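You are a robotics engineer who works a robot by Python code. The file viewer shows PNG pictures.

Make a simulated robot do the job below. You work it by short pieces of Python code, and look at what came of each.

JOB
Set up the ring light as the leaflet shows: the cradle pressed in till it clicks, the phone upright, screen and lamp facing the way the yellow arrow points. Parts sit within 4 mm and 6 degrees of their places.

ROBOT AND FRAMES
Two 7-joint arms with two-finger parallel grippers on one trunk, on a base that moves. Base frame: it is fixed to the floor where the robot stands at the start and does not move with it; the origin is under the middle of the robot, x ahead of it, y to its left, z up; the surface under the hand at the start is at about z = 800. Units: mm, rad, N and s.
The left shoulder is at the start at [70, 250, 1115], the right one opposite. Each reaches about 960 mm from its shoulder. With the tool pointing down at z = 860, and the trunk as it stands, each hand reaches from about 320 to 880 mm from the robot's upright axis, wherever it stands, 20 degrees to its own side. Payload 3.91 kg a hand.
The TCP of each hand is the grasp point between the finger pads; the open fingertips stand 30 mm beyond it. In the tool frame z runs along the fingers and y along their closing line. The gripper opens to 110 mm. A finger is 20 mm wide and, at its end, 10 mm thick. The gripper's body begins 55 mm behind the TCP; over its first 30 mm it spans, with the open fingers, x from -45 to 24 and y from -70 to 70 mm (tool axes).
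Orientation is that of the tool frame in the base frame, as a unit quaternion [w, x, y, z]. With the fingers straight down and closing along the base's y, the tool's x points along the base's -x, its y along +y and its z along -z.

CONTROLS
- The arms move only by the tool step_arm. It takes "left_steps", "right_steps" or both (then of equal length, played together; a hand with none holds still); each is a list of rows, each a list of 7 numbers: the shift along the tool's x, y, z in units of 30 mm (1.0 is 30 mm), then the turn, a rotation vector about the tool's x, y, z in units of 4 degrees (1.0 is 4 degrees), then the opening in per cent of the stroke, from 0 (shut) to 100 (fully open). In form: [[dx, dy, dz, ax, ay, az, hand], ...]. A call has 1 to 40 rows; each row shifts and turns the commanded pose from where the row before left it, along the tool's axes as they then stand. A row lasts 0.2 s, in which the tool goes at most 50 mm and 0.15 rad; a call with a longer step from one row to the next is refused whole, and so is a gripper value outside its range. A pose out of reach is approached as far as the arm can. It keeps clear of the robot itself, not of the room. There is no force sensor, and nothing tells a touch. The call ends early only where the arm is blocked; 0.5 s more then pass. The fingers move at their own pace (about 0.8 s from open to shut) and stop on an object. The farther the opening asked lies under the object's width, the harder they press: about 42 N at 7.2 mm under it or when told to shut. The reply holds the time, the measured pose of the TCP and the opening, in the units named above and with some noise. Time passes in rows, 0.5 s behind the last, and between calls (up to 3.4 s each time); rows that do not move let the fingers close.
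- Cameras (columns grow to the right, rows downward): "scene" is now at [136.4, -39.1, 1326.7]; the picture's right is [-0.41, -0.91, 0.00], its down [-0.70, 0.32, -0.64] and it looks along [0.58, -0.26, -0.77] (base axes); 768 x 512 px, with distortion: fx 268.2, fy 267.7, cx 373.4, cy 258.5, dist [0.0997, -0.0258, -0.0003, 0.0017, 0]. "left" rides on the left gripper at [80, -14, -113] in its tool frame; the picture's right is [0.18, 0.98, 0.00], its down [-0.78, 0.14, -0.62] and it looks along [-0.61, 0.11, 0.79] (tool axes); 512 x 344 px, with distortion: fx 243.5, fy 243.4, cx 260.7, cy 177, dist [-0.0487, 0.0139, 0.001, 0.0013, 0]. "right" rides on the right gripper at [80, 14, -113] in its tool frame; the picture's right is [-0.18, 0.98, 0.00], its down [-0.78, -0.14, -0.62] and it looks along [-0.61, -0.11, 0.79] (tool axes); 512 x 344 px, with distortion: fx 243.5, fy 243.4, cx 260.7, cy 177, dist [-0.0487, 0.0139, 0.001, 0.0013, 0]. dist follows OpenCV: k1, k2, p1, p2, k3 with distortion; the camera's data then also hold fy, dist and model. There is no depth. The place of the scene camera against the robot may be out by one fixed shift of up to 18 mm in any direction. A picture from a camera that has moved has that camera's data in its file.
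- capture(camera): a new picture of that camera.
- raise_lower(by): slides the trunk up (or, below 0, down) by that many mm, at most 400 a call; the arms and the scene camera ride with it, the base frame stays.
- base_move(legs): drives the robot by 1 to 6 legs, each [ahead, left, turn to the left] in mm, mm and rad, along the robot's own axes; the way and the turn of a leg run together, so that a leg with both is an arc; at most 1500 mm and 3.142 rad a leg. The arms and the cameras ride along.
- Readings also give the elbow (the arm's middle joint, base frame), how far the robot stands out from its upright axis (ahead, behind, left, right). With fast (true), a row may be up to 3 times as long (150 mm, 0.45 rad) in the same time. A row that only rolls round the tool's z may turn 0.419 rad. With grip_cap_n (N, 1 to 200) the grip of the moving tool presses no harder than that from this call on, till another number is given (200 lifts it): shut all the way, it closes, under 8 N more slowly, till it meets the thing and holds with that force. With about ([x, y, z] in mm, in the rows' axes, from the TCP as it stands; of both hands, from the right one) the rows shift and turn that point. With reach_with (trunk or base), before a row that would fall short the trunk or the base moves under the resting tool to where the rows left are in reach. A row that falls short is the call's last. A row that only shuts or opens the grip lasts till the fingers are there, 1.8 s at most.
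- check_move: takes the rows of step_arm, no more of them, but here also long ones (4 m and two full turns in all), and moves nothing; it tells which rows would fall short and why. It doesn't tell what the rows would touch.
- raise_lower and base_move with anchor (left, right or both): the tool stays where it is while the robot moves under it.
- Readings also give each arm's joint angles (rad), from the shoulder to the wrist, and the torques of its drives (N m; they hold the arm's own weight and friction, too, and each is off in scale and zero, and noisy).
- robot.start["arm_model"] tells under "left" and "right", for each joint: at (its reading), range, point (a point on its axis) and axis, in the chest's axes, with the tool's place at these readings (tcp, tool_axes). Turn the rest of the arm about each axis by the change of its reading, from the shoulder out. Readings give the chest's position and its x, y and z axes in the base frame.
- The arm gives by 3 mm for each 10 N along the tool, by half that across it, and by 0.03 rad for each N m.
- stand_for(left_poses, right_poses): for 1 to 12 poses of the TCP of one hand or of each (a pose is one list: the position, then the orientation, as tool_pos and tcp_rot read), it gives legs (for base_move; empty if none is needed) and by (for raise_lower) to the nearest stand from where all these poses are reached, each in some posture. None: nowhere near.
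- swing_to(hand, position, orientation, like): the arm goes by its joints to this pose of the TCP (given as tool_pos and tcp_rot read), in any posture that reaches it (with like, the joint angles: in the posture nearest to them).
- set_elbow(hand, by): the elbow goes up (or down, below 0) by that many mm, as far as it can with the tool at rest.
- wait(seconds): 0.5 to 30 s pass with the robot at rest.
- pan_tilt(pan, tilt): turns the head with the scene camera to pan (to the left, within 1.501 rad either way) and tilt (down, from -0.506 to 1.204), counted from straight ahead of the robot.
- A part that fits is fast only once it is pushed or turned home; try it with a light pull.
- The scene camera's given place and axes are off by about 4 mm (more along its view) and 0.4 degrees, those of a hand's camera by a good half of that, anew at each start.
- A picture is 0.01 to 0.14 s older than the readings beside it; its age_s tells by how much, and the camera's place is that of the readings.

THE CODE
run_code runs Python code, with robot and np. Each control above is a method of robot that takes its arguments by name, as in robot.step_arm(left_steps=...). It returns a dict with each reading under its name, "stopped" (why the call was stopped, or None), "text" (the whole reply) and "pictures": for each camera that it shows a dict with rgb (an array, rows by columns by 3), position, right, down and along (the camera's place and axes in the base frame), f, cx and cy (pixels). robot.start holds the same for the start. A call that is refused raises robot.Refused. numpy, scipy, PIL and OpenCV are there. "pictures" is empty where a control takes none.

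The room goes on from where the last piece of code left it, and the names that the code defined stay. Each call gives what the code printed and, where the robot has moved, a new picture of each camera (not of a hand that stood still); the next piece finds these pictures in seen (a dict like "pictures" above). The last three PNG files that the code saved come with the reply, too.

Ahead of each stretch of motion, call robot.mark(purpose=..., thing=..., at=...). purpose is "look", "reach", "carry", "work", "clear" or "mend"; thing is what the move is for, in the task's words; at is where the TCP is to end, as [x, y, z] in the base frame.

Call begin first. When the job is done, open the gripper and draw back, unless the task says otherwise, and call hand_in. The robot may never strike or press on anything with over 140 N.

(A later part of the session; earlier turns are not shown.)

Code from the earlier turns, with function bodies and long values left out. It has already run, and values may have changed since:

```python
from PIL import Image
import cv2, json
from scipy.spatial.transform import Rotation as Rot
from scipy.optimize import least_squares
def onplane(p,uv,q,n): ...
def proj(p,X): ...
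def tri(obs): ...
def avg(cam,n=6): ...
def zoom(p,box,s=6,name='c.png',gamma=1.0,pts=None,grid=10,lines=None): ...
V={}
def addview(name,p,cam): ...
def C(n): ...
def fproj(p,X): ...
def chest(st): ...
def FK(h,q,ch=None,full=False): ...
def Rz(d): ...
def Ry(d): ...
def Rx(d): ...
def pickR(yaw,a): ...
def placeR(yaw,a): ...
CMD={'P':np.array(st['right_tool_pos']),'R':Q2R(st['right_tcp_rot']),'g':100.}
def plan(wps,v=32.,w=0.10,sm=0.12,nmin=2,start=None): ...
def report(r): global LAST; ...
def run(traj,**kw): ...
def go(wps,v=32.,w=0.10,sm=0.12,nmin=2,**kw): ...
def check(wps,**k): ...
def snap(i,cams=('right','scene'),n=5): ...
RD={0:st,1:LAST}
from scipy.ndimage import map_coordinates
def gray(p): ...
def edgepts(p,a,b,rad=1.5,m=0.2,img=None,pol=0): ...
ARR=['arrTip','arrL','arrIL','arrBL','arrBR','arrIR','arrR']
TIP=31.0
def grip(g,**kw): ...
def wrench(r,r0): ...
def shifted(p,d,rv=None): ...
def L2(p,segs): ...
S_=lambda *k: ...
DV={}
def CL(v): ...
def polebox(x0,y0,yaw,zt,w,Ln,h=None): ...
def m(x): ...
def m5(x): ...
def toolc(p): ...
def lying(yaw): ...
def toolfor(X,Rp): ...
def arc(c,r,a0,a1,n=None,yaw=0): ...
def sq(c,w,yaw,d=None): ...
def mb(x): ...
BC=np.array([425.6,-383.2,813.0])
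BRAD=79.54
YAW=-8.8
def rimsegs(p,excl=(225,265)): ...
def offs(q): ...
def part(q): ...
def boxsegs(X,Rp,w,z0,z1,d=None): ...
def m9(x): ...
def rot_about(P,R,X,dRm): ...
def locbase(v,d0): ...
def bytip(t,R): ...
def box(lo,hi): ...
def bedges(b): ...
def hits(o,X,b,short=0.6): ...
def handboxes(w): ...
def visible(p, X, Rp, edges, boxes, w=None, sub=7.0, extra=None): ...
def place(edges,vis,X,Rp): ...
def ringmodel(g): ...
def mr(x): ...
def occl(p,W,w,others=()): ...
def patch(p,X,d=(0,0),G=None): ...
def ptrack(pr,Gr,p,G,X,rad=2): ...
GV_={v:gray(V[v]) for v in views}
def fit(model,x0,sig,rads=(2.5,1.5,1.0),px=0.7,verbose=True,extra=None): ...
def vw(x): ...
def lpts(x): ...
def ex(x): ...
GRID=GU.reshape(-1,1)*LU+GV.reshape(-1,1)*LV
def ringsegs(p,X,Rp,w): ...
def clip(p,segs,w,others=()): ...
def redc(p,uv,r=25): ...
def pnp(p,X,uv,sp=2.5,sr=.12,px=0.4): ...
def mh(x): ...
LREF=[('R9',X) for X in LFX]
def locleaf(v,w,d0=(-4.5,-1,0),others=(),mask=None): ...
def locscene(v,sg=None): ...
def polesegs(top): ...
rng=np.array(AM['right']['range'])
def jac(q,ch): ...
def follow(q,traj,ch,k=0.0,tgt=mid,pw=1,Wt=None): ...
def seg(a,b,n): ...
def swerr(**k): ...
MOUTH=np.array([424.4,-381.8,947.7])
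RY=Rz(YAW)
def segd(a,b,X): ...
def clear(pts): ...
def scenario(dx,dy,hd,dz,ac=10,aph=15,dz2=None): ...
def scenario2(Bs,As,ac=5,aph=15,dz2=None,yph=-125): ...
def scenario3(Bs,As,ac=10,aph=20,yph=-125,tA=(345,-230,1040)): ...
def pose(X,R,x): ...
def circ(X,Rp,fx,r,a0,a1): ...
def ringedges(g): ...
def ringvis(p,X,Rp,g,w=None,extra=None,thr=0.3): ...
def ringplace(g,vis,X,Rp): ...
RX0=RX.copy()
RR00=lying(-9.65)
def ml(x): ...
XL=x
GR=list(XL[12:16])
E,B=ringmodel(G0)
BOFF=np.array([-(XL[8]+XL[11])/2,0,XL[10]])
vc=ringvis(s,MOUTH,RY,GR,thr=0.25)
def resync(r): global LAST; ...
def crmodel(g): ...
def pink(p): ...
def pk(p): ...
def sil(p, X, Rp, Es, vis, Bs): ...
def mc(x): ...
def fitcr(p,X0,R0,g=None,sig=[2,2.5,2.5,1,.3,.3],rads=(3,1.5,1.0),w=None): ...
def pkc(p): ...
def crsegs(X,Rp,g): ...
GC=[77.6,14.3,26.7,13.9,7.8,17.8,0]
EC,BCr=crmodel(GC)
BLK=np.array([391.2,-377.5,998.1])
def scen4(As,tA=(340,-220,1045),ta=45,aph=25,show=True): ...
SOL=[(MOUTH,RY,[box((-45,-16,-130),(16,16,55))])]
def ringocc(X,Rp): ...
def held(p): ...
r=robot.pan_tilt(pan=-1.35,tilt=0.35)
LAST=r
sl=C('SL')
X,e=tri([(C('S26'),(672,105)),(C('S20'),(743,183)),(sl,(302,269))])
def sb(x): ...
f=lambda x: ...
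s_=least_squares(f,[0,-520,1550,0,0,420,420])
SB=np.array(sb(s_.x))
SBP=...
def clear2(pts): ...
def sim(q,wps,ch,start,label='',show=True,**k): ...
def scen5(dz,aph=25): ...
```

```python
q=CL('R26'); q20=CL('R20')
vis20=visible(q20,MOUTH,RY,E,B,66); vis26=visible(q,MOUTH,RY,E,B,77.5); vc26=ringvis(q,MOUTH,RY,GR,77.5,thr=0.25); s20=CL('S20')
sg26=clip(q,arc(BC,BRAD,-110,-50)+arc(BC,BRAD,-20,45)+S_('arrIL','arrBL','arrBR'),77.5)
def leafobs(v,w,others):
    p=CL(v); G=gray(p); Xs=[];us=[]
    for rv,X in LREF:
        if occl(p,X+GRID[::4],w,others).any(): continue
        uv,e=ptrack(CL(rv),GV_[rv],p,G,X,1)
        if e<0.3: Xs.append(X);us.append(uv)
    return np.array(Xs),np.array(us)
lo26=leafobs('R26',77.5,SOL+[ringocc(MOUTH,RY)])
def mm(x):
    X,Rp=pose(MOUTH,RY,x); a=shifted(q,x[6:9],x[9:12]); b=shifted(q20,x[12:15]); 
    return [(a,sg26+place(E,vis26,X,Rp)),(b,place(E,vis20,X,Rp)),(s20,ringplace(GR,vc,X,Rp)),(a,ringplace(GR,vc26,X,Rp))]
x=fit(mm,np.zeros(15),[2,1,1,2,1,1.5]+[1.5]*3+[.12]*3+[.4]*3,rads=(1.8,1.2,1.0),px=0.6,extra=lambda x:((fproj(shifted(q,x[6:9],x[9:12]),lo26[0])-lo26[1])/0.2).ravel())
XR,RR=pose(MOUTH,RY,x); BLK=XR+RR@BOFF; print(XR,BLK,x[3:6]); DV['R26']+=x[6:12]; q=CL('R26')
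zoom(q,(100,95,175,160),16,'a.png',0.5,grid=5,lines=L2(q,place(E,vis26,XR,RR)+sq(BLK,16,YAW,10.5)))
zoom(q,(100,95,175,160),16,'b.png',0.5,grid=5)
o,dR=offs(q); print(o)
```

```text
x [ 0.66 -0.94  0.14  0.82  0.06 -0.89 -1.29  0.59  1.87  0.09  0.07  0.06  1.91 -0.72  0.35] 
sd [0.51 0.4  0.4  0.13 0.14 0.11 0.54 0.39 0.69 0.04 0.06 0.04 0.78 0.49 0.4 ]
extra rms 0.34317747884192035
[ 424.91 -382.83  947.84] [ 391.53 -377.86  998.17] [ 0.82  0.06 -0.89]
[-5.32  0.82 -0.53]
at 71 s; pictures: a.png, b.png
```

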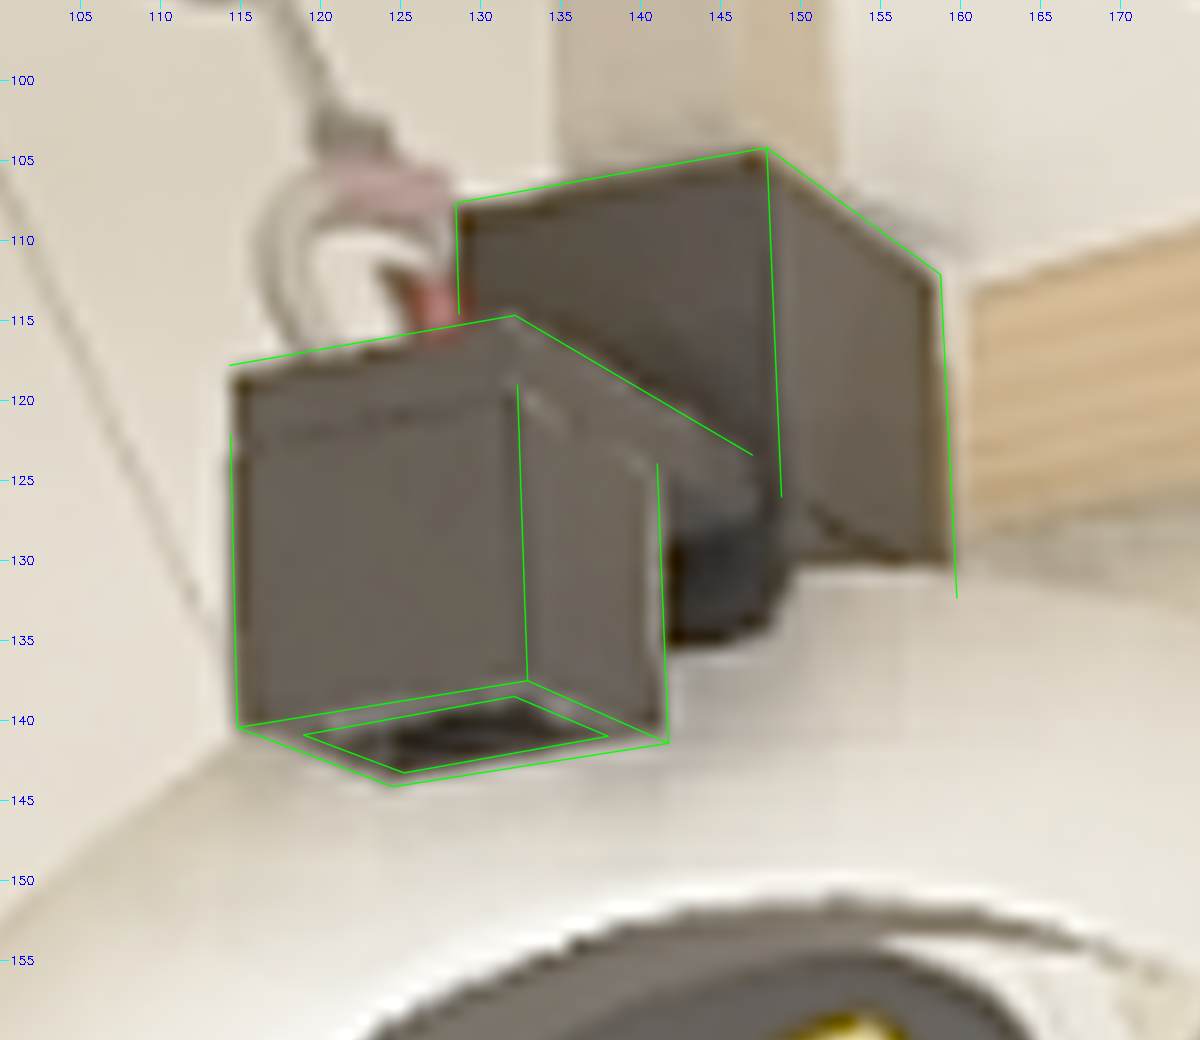

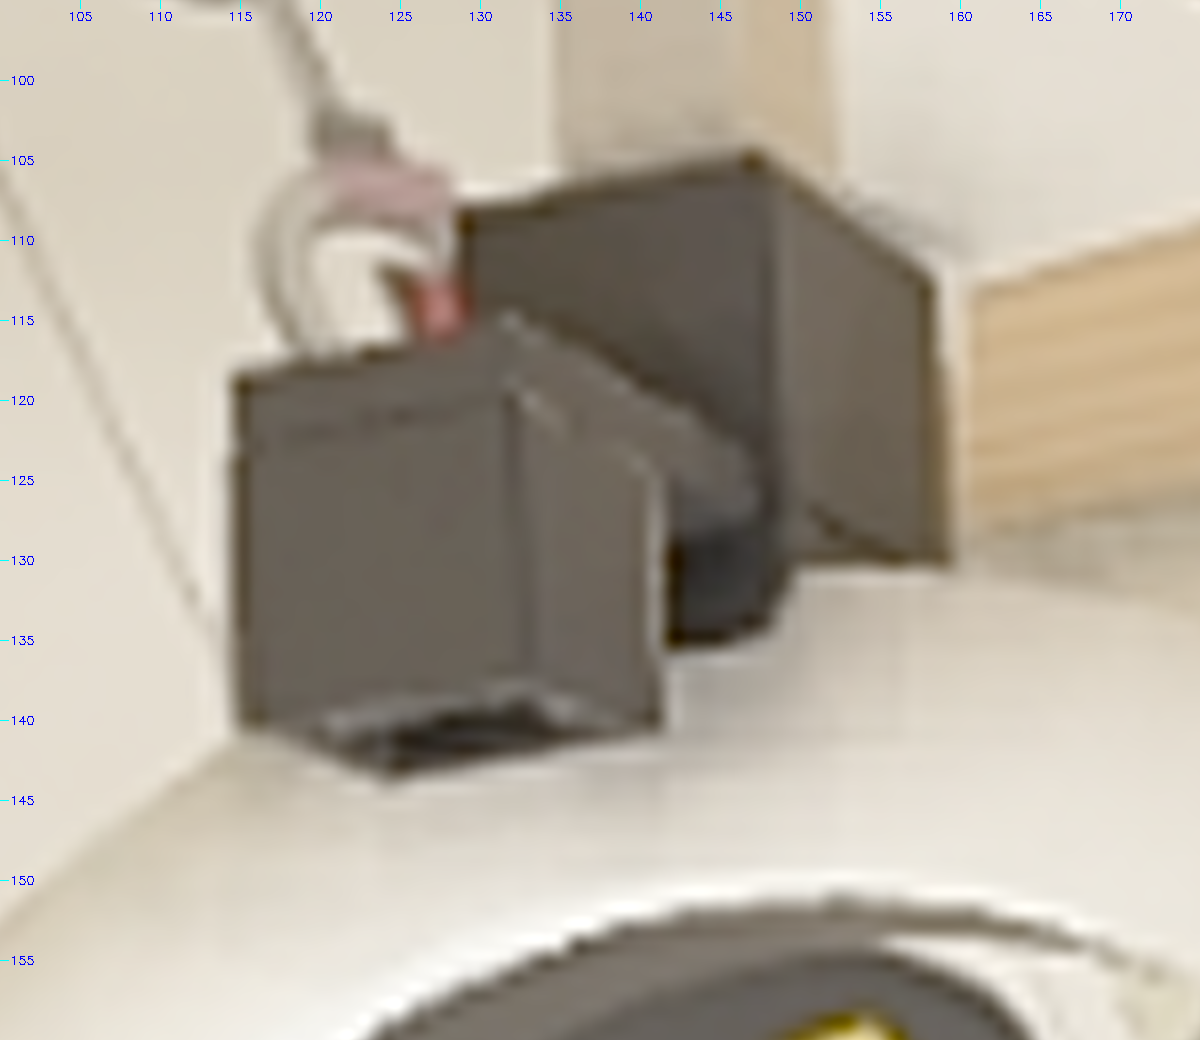

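```python
robot.mark(purpose='carry',thing='cradle',at=toolfor(BLK,RR)[0].tolist())
robot.pan_tilt(pan=-0.426,tilt=0.871)
r=robot.raise_lower(by=-70); CMD['P']=CMD['P']+[0,0,-70]; report(r)
if r['stopped'] is None:
    o=np.array([-5.3,0,-0.5])
    P1,R1=toolfor(BLK+RY@[-25,70,34],RY@Ry(12)); Ph,Rh=toolfor(BLK+RR@[0,0,25],RR)
    wps=[(P1-o,R1),(Ph-o+RY@[-4,10,3],Rh),(Ph-o,Rh)]
    check(wps+[(Ph-o+[0,0,-32],Rh)])
    r=go(wps,v=24,w=0.08,sm=.25)
    snap(27,n=8); RD[27]=LAST
    zoom(V['R27'],(175,20,345,190),7,'a.png',0.6)
```

```text
t 74.3 stopped None P [ 317.6 -212.   997.5] err [0.4 0.5 0.1] roterr [-0.01 -0.11  0.  ] w 77.5
 q [1.393, 1.372, -1.815, 2.44, 0.405, -1.19, 1.531] tau [11.27, 3.54, 7.18, 2.51, -0.92, 0.08, 0.03] elbow [6.7, -504.3, 1228.8] chest [-156.6, 133.7, 1249.7]
every row is in reach
t 76.9 stopped None P [ 369.4 -372.9 1039.4] err [-0.42  0.88  0.17] roterr [ 0.05 -0.05  0.23] w 77.5
 q [1.264, 1.635, -1.827, 2.169, -0.572, -0.782, 2.084] tau [8.65, 6.66, 8.75, 2.46, -0.75, -0.62, -0.03] elbow [-95.8, -515.0, 1246.7] chest [-156.6, 133.3, 1249.7]
at 77 s; pictures: scene, right, left, a.png
```

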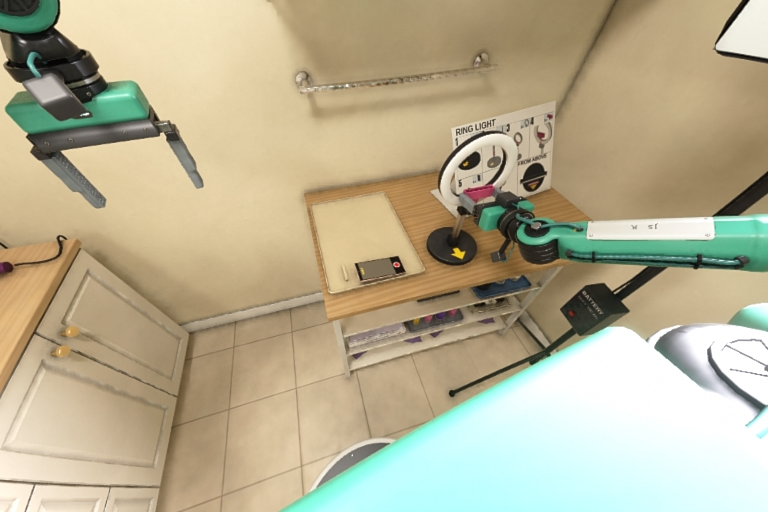

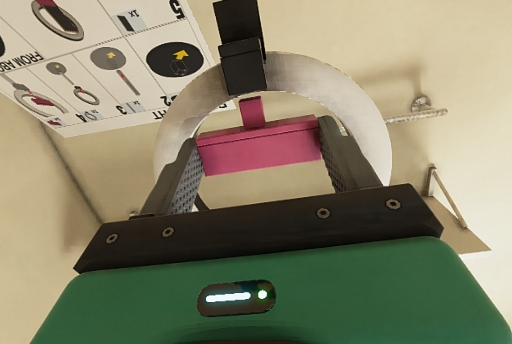

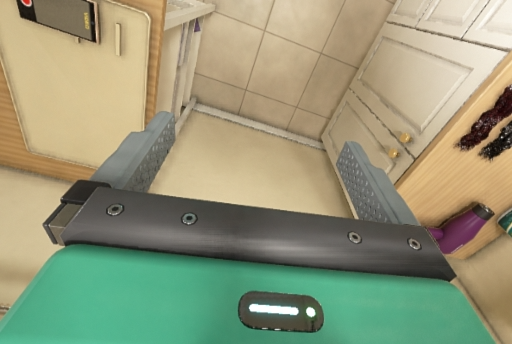

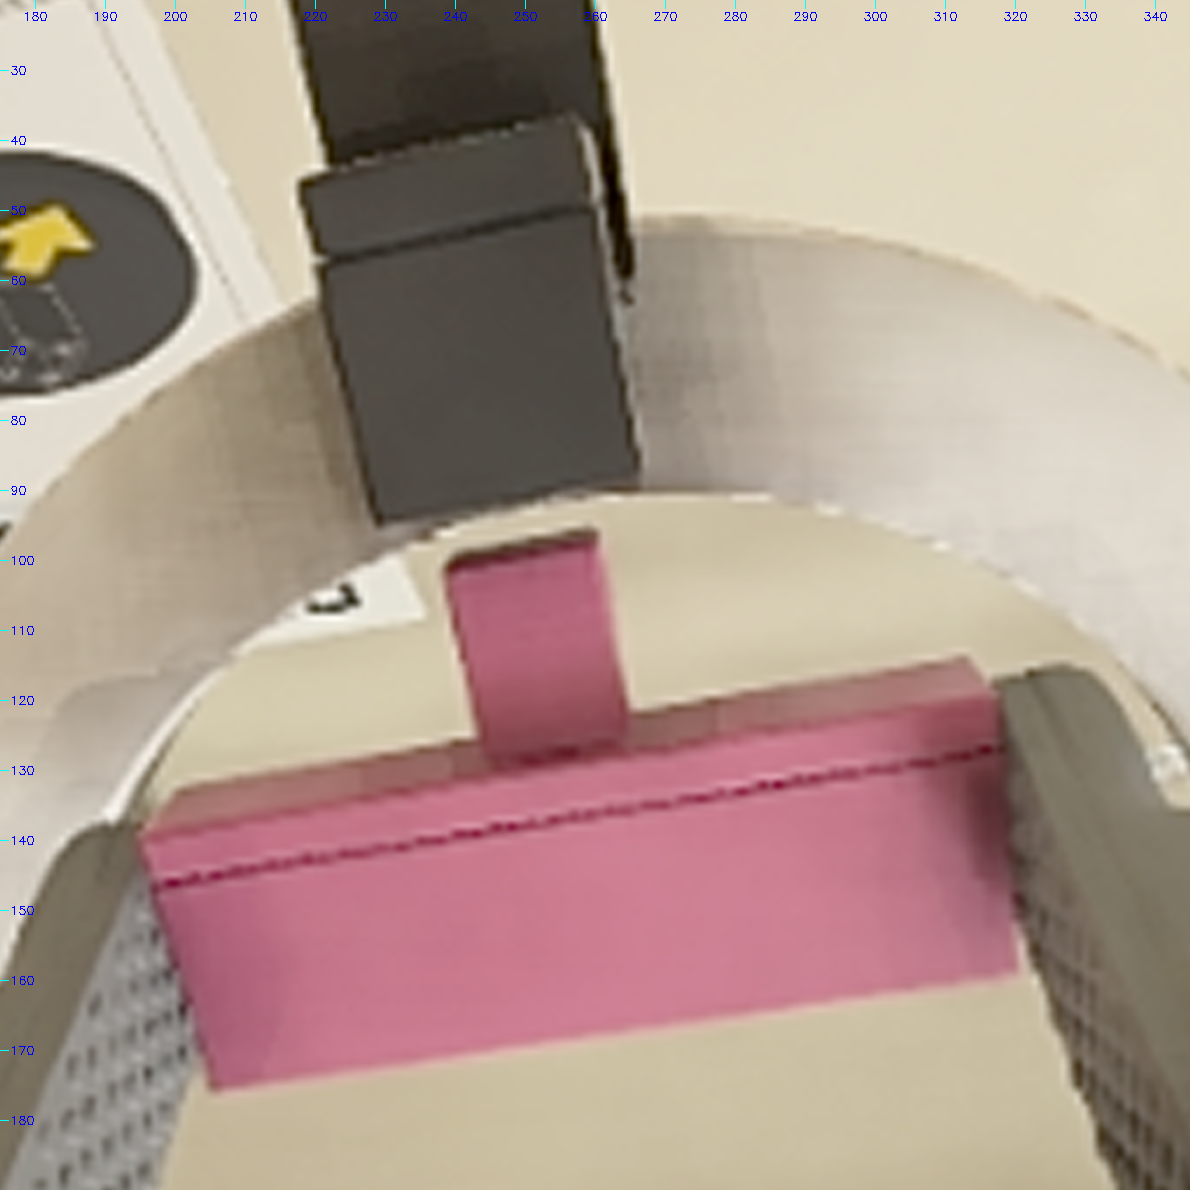

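```python
OTH=[(XR,RR,[box((-45,-16,-130),(16,16,55))]),ringocc(XR,RR)]
def locstand(v,w,d0,extra_occ=(),verbose=2):
    q=locleaf(v,w,d0,others=OTH+list(extra_occ)); print(' leaf only',toolc(q)[0])
    lo=leafobs(v,w,OTH+list(extra_occ)); p=shifted(C(v),np.array(d0,float))
    sg=clip(q,place(E,visible(q,XR,RR,E,B,w),XR,RR),w,extra_occ)
    x=fit(lambda x:[(shifted(q,x[:3],x[3:6]),[(a+x[6:9],b+x[6:9]) for a,b in sg])],np.zeros(9),[2]*3+[.12]*3+[.4]*3,rads=(2,1.2,1.0),px=0.6,verbose=verbose,extra=lambda x:((fproj(shifted(q,x[:3],x[3:6]),lo[0])-lo[1])/0.2).ravel())
    DV[v]=DV[v]+x[:6]; return CL(v),[(a+x[6:9],b+x[6:9]) for a,b in sg],x[6:9]
q,sg,db=locstand('R27',77.5,(-5,0,-1))
X,Rp=part(q); print('peg end',RR.T@(X+Rp@[0,0,-17.8]-BLK-db),np.degrees(Rot.from_matrix(RR.T@Rp).as_rotvec()))
zoom(q,(175,0,345,190),6,'a.png',0.6,lines=L2(q,sg+crsegs(X,Rp,GC)))
s=C('S27'); vs_=ringvis(s,XR,RR,GR,thr=0.25); vs_=[k for k in vs_ if k[0]==0 and 0<k[1]<25 or k[0]==1 and (k[1]<6 or k[1]>58)]
ssg=arc(BC,BRAD,10,70)+S_(*ARR,ARR[0])+S_('phBRn','phBRf')+S_('scBn','scBf')+S_('scTn','scTf')+ringplace(GR,vs_,XR,RR)
ds=fit(lambda x:[(shifted(s,x[:3]),ssg)],np.zeros(3),[3]*3,rads=(2,1.0),verbose=2); s=shifted(s,ds)
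zoom(s,(435,170,515,230),16,'b.png',0.7,grid=5,lines=L2(s,ssg+place(EC,visible(s,X,Rp,EC,BCr),X,Rp)+place(E,visible(s,XR,RR,E,B),XR,RR)))
zoom(s,(435,170,515,230),16,'c.png',0.7,grid=5)
```

```text
pnp [-0.55 -1.27 -1.55  0.12 -0.02  0.23] sd [1.37 0.49 0.9  0.05 0.13 0.12] rms px 0.0926228577586331 n 25
pnp [-0.73 -1.22 -1.52  0.12 -0.02  0.24] sd [1.39 0.49 0.9  0.05 0.13 0.12] rms px 0.0887105859098293 n 25
DV [-5.73 -1.22 -2.52  0.12 -0.02  0.24]
 leaf only [ 364.88 -374.21 1036.7 ]
x [ 0.88 -0.49  0.44  0.03  0.06 -0.03 -2.66  0.27 -0.15] 
sd [0.7  0.33 0.52 0.04 0.09 0.06 0.77 0.32 0.34]
  res [0.18, -0.02, -0.08, -0.34, -0.51, -0.03, 0.21, -0.36, 0.23]
extra rms 0.5171092005031489
peg end [ 4.09 -0.35  5.62] [0.24 0.03 0.31]
x [-1.49 -0.8   1.78] 
sd [0.9  0.57 0.86]
  res [-0.11, 0.09, 0.04, -0.01, -0.01, -0.15, -0.05, -0.4, -0.6, -1.0, 0.02, 0.27, 0.05, 0.11, 0.2, 0.06, 0.14, -0.03, 0.06, -0.03, 0.01, 0.06, -0.04, -0.09, -0.04, -0.04, -0.09, 0.01, -0.04, 0.0, -0.1, -0.05, 0.05, 0.05, -0.1, -0.0]
at 77 s; pictures: a.png, b.png, c.png
```

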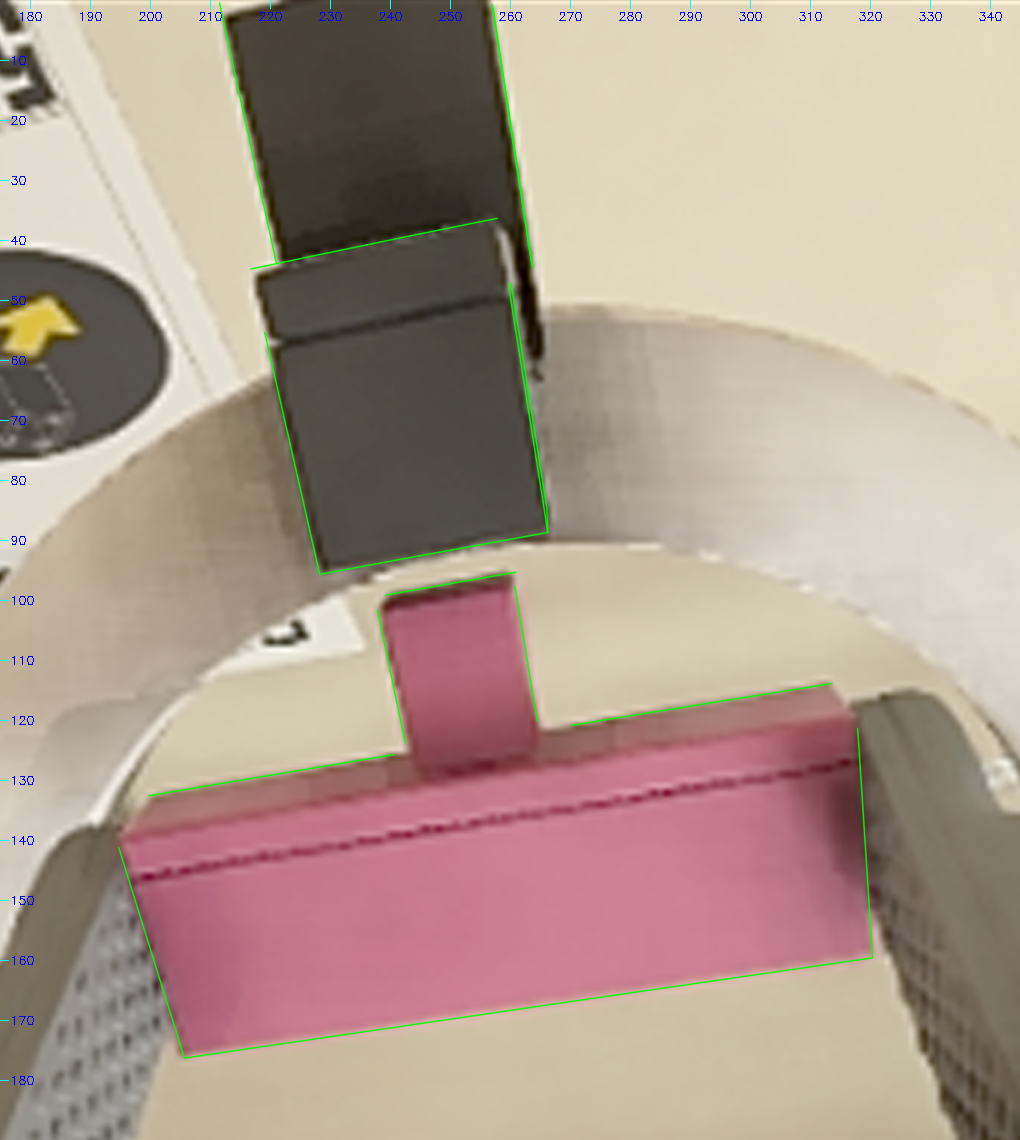

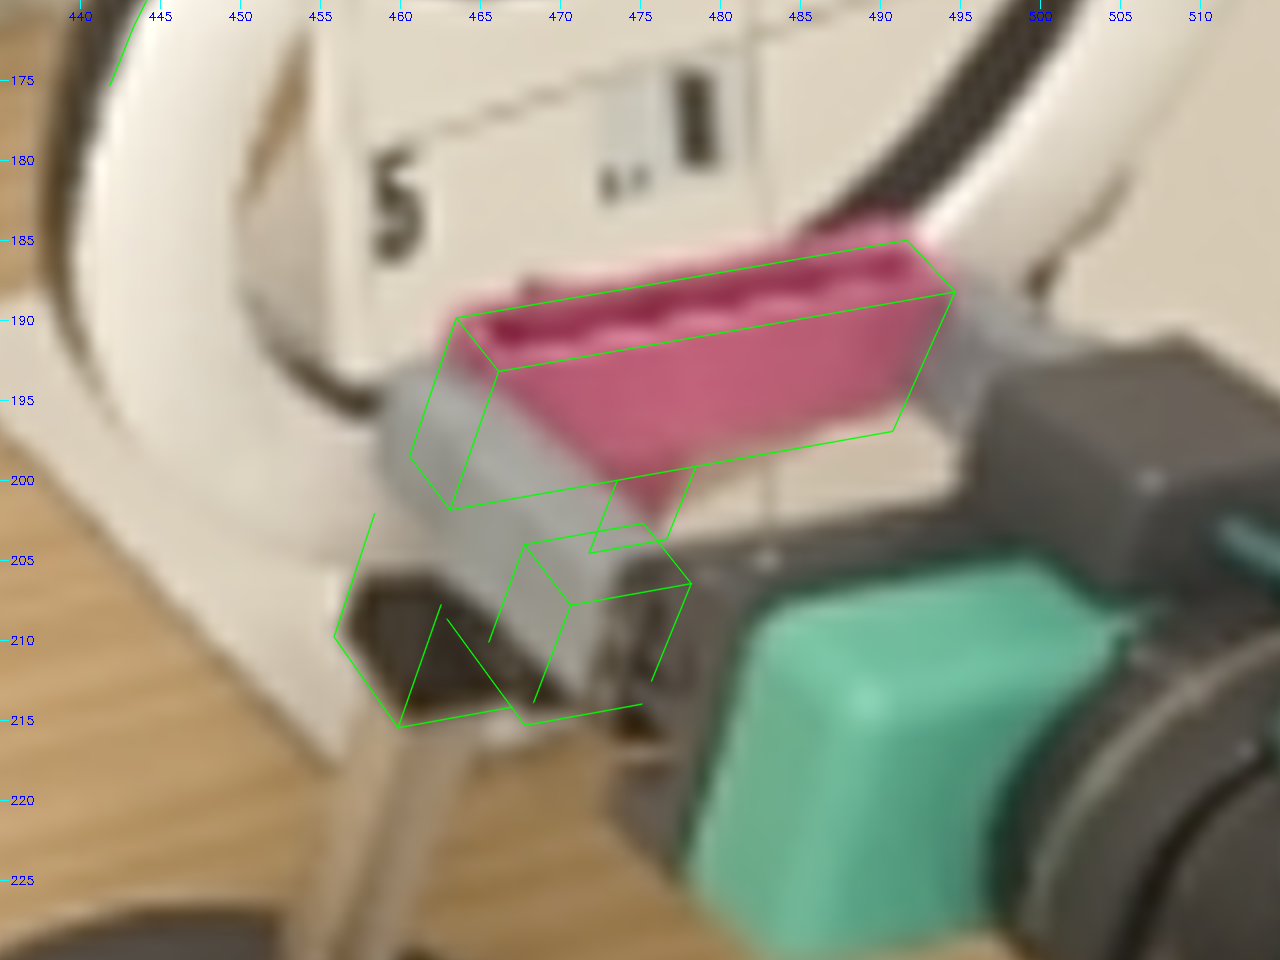

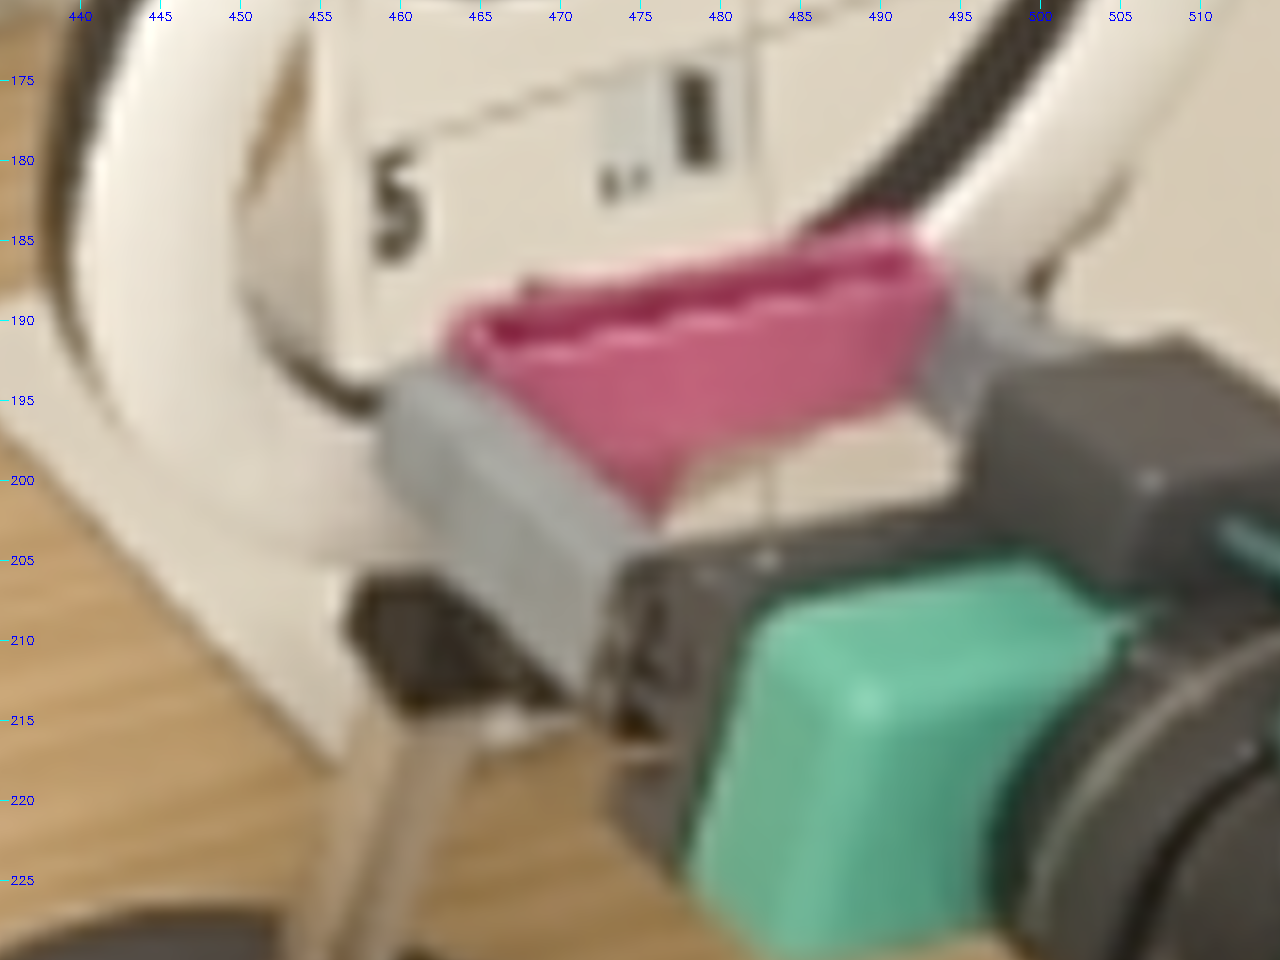

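```python
RXl,RRl=pose(RX0,RR00,XL)
def blkwidth(p,X,Rp,z0=32,z1=48,lin=False):
    G=gray(p)
    if lin: G=((p['rgb']/255.)**2.2)@[.3,.59,.11]*255
    out=[]
    o=Rp.T@(p['position']-X)
    for sgn in(-1,1):
        fx=-42 if sgn*o[1]<10.8 else -25.6
        a,b=fproj(p,[X+Rp@[fx,sgn*10.8,z0],X+Rp@[fx,sgn*10.8,z1]])
        e,w=edgepts(p,a,b,rad=1.5,img=G,pol=-sgn*(-1)); 
        e2,w2=edgepts(p,a,b,rad=1.5,img=G,pol=sgn*(-1))
        if w2.mean()>w.mean(): e=e2
        out.append(np.median(((onplane(p,e,X+Rp@[fx,0,0],Rp[:,0])-X)@Rp)[:,1]))
    return np.round([out[0],out[1],out[1]-out[0],-o[0]-42],2)
for lin in(False,True):
    print('R1',blkwidth(CL('R1'),RXl,RRl,lin=lin)); print('R14',blkwidth(CL('R14'),RXl,RRl,lin=lin)); print('R16',blkwidth(CL('R16'),RXl,RRl,31,38,lin=lin))
    print('R20',blkwidth(CL('R20'),XR,RR,lin=lin))
    ql=shifted(C('R27'),np.array([-5.73,-1.22,-2.52]),[.12,-.02,.24]); print('R27',blkwidth(ql,XR,RR,lin=lin))
# seam and top edge heights on the front face
def hts(p,X,Rp,zs):
    out=[]
    for z in zs:
        a,b=fproj(p,[X+Rp@[-42,-8,z],X+Rp@[-42,8,z]])
        if z<40:
            t=np.linspace(0,1,25)[:,None]; c=a+(b-a)*t; s_=np.arange(-3,3.01,.1); I=np.array([map_coordinates(gray(p),[c[:,1]+k,c[:,0]],order=3).mean() for k in s_]); e=c+[0,s_[I.argmin()]]
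        else: e,w=edgepts(p,a,b,rad=2)
        out.append(np.median(((onplane(p,e,X+Rp@[-42,0,0],Rp[:,0])-X)@Rp)[:,2]))
    return np.round(out+[out[1]-out[0]],2)
print(hts(CL('R14'),RXl,RRl,[30.3,50.3]),hts(CL('R20'),XR,RR,[30.3,50.3]),hts(ql,XR,RR,[30.3,50.3]))
```

```text
R1 [ -9.21  10.45  19.67 273.3 ]
R14 [-11.23  10.72  21.95 165.3 ]
R16 [-11.52  10.8   22.32 116.33]
R20 [-11.25  11.08  22.33 199.9 ]
R27 [-11.19  10.68  21.87 143.96]
R1 [ -9.21  10.57  19.78 273.3 ]
R14 [-11.29  10.8   22.09 165.3 ]
R16 [-11.57  11.64  23.21 116.33]
R20 [-11.42  11.17  22.6  199.9 ]
R27 [-11.25  10.74  21.99 143.96]
[30.03 50.37 20.35] [30.73 50.76 20.03] [30.12 50.9  20.79]
at 77 s; pictures: none, as the robot has not moved
```

```python
import inspect
p=V['R27']
Image.fromarray(p['rgb']).resize((1280,860),Image.BICUBIC).save('a.png')
u=proj(CL('R27'),BLK) if True else None
print(u)
u=np.array(u).reshape(-1)
zoom(p,(int(u[0])-60,int(u[1])-70,int(u[0])+60,int(u[1])+40),8,'b.png',0.7)
s=V['S27']; u=np.array(proj(C('S27'),BLK)).reshape(-1); print(u)
zoom(s,(int(u[0])-70,int(u[1])-70,int(u[0])+70,int(u[1])+50),7,'c.png',0.8)
print(RR, XR, BLK, GC)
```

```text
[248.59  89.39]
[473.73 204.93]
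[[ 0.99  0.17 -0.  ]
 [-0.17  0.99 -0.01]
 [-0.    0.01  1.  ]] [ 424.91 -382.83  947.84] [ 391.53 -377.86  998.17] [77.6, 14.3, 26.7, 13.9, 7.8, 17.8, 0]
at 77 s; pictures: a.png, b.png, c.png
```

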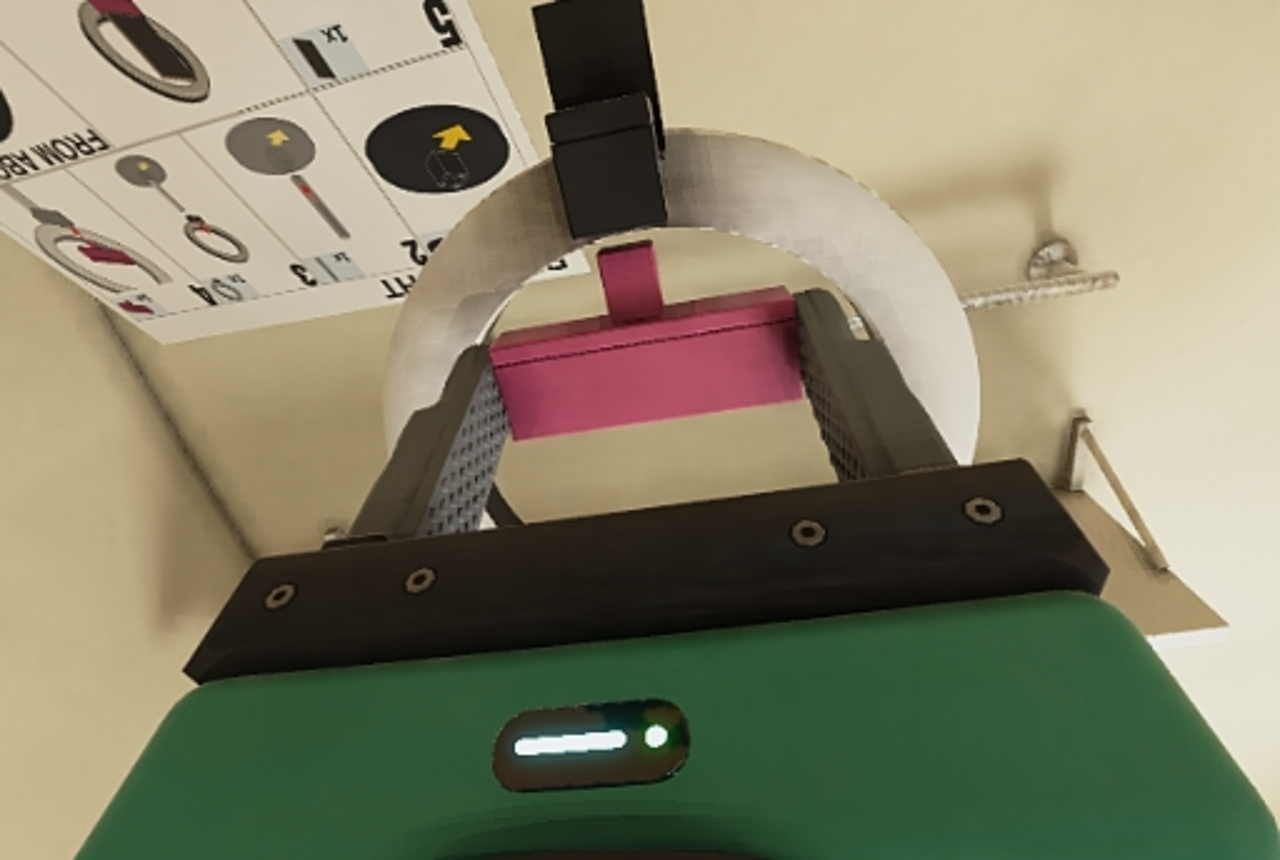

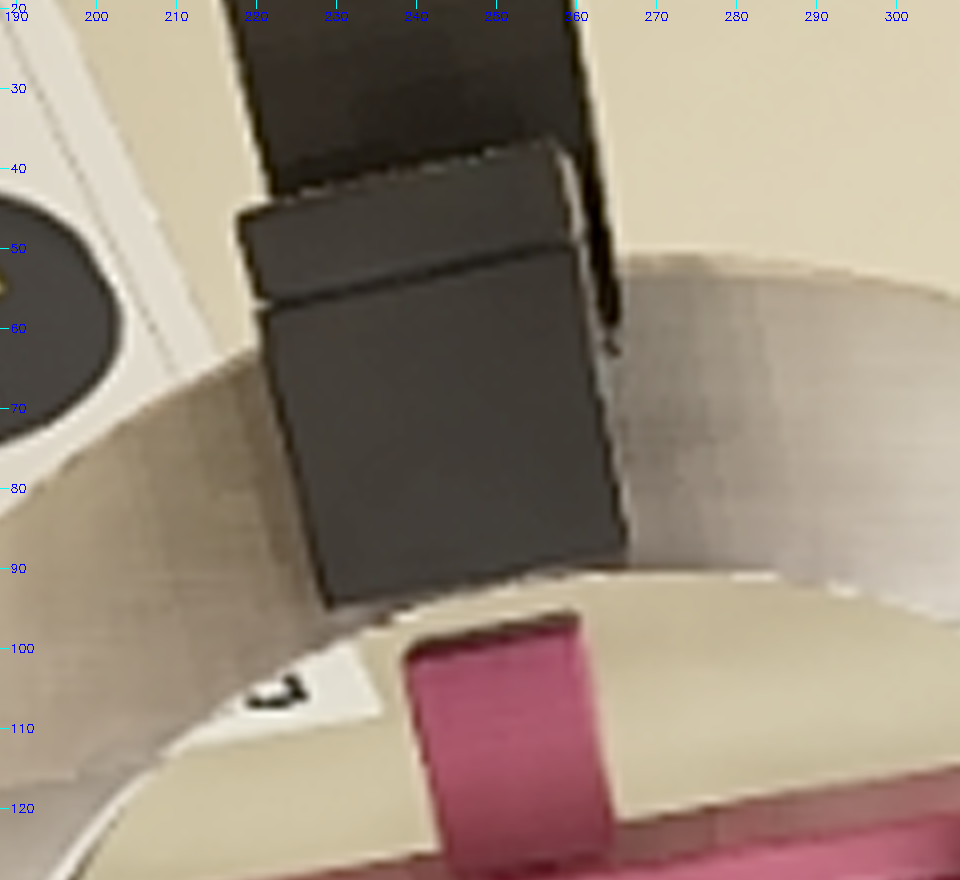

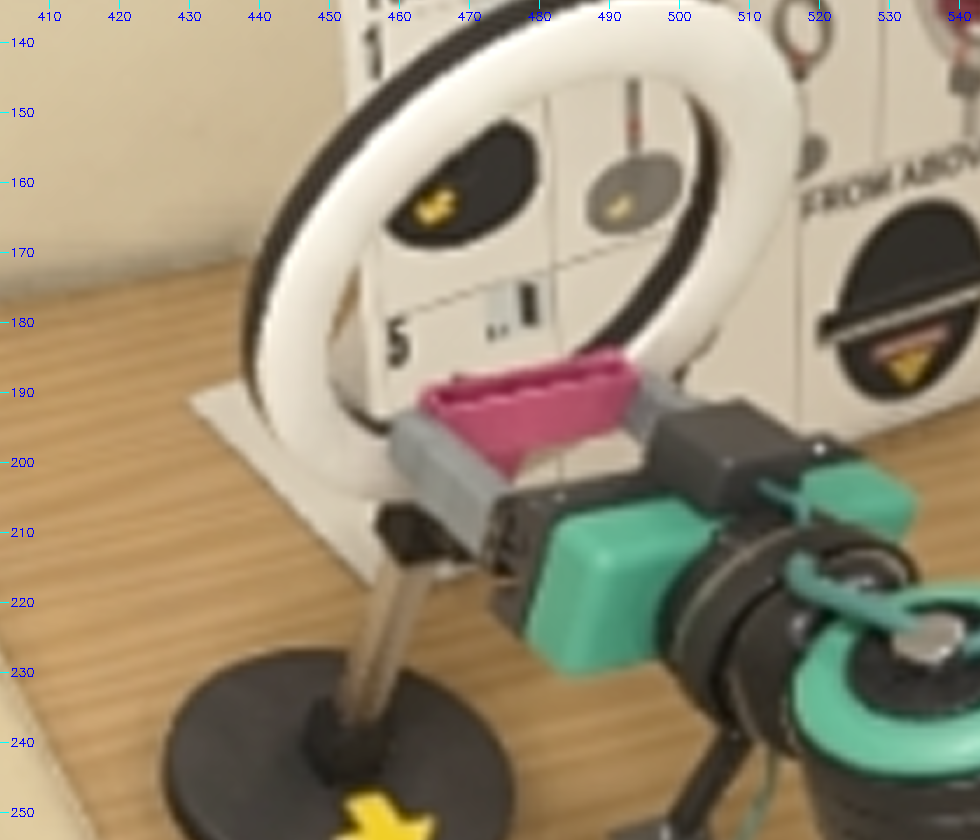

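```python
P0=CMD['P'].copy(); R0c=CMD['R'].copy(); up=RR[:,2]
Pc=P0+RR@np.array([-1.0,0.35,0])
robot.mark(purpose='carry',thing='cradle',at=[float(x) for x in Pc-23.4*up])
r=run([(Pc-2*up,R0c,0),(Pc-5*up,R0c,0),(Pc-8.5*up,R0c,0),(Pc-12*up,R0c,0)])
RD[28]=r
print(wrench(r,RD[27]))
snap(28)
p=V['R28']; zoom(p,(190,30,330,170),7,'b.png',0.7)
```

```text
t 78.0 stopped None P [ 367.9 -371.2 1031.4] err [-1.    1.9   4.16] roterr [-0.18 -0.85  0.23] w 77.5
 q [1.246, 1.62, -1.841, 2.159, -0.621, -0.808, 2.124] tau [2.33, 5.47, 2.59, 1.43, 0.47, 0.65, 0.04] elbow [-93.4, -515.5, 1241.6] chest [-157.6, 133.6, 1249.1]
[ 0.79  0.23 14.74  0.01  0.79 -0.3 ]
at 78 s; pictures: scene, right, b.png
```

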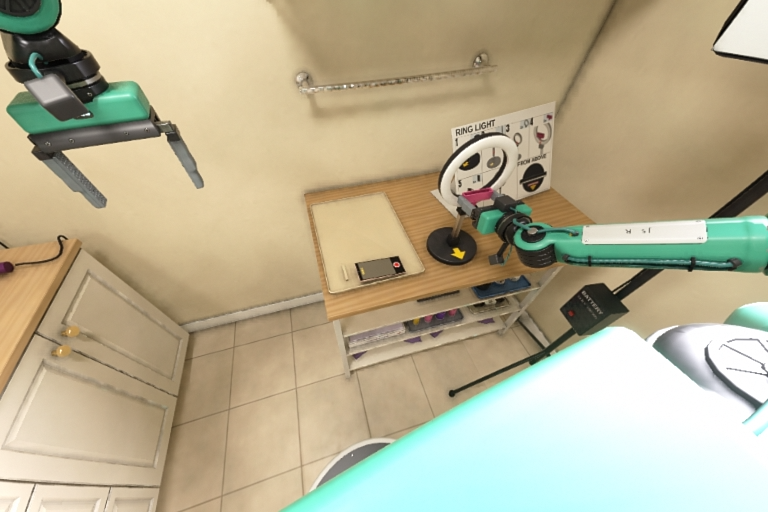

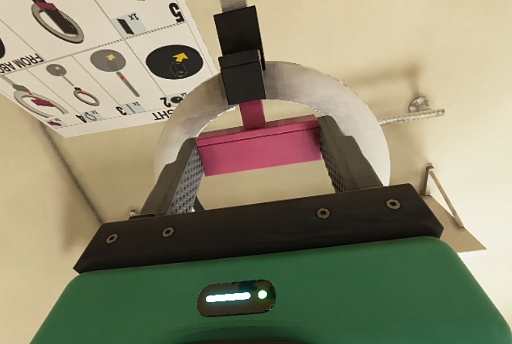

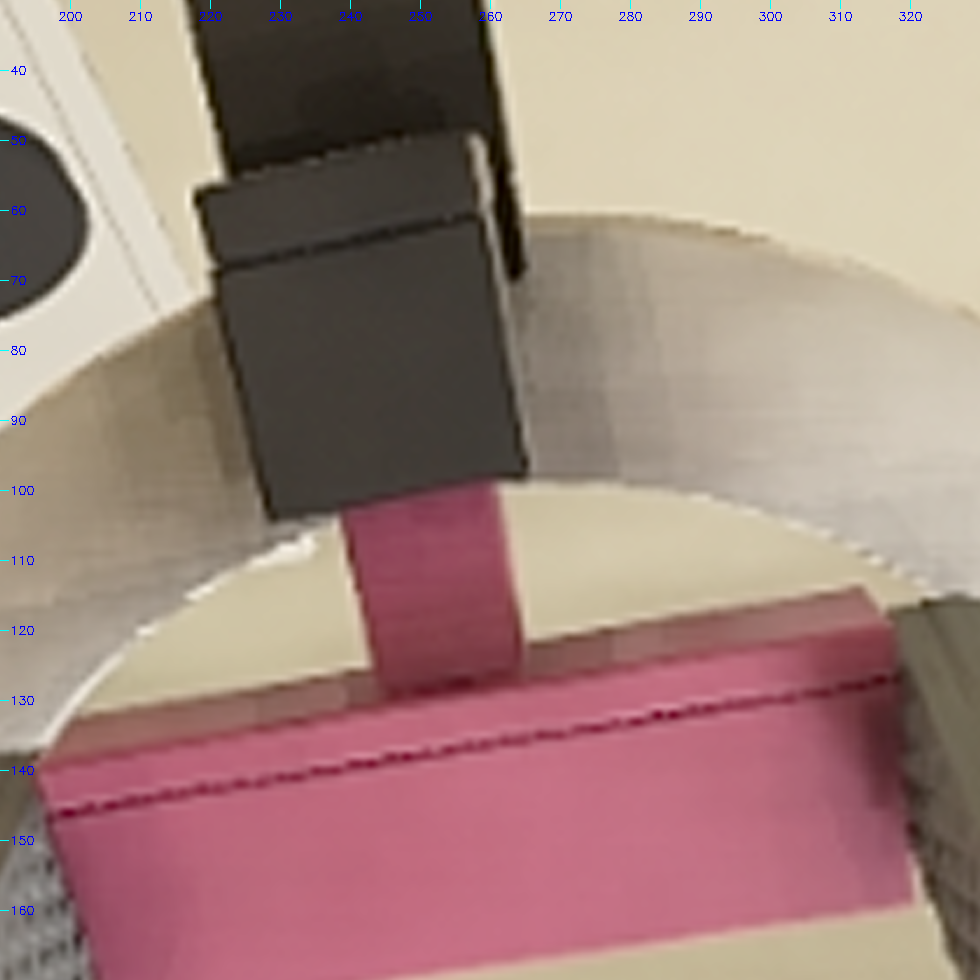

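```python
q27=locleaf('R27',77.5,(-5.7,-1.2,-2.5),others=OTH)
q28=locleaf('R28',77.5,(-5.7,-1.2,-2.5),others=OTH)
for q in (q27,q28):
    X,Rp=part(q); pe=X+Rp@[0,0,-17.8]
    print('cam',q['position'],'tool',toolc(q)[0],'peg end rel',RR.T@(pe-BLK),'rot',np.degrees(Rot.from_matrix(RR.T@Rp).as_rotvec()))
def lin(v,s=10,box_=(205,40,285,140),g=0.6):
    p=V[v]; a=(p['rgb'].astype(float)/255)**g*255
    x0,y0,x1,y1=box_
    M=np.array([[s,0,-x0*s],[0,s,-y0*s]],float)
    return cv2.warpAffine(a.astype(np.uint8),M,((x1-x0)*s,(y1-y0)*s),flags=cv2.INTER_CUBIC)
ims=[]
for v,q in (('R27',q27),('R28',q28)):
    im=lin(v,9).copy()
    sg=place(E,visible(q,XR,RR,E,B,77.5),XR,RR)
    X,Rp=part(q); sg2=place(EC,visible(q,X,Rp,EC,BCr,77.5),X,Rp)
    for a,b in sg+sg2:
        L=(fproj(q,[a,b])-[205,40])*9
        cv2.polylines(im,[np.round(L*16).astype(np.int32)],False,(0,255,0),1,cv2.LINE_AA,4)
    ims.append(im)
Image.fromarray(np.hstack(ims)).save('a.png')
ims=[]
for v in ('S27','S28'):
    p=V[v]; s=7;x0,y0,x1,y1=420,125,525,270
    M=np.array([[s,0,-x0*s],[0,s,-y0*s]],float)
    ims.append(cv2.warpAffine(p['rgb'],M,((x1-x0)*s,(y1-y0)*s),flags=cv2.INTER_CUBIC))
Image.fromarray(np.hstack(ims)).save('b.png')
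```

```text
pnp [-0.22 -0.11 -0.14  0.11 -0.04  0.26] sd [1.4  0.49 0.91 0.05 0.13 0.13] rms px 0.09666938047661336 n 25
pnp [-0.18 -0.05 -0.12  0.12 -0.03  0.25] sd [1.39 0.49 0.9  0.05 0.13 0.12] rms px 0.08707628624007219 n 25
DV [-5.88 -1.25 -2.62  0.12 -0.03  0.25]
pnp [-0.76  1.03 -0.01  0.01  0.03  0.26] sd [1.11 0.46 0.82 0.05 0.12 0.1 ] rms px 0.07378729217450282 n 28
pnp [-1.    1.05  0.01  0.02  0.03  0.27] sd [1.05 0.46 0.81 0.05 0.12 0.1 ] rms px 0.07154161534152409 n 29
DV [-6.7  -0.15 -2.49  0.02  0.03  0.27]
cam [ 243.67 -338.76  977.73] tool [ 364.72 -374.22 1036.63] peg end rel [ 0.3  -0.13  5.13] rot [ 0.22 -0.05  0.35]
cam [ 241.45 -336.45  968.56] tool [ 361.63 -371.48 1029.46] peg end rel [-2.67  1.96 -1.64] rot [ 0.16 -0.96  0.46]
at 78 s; pictures: a.png, b.png
```

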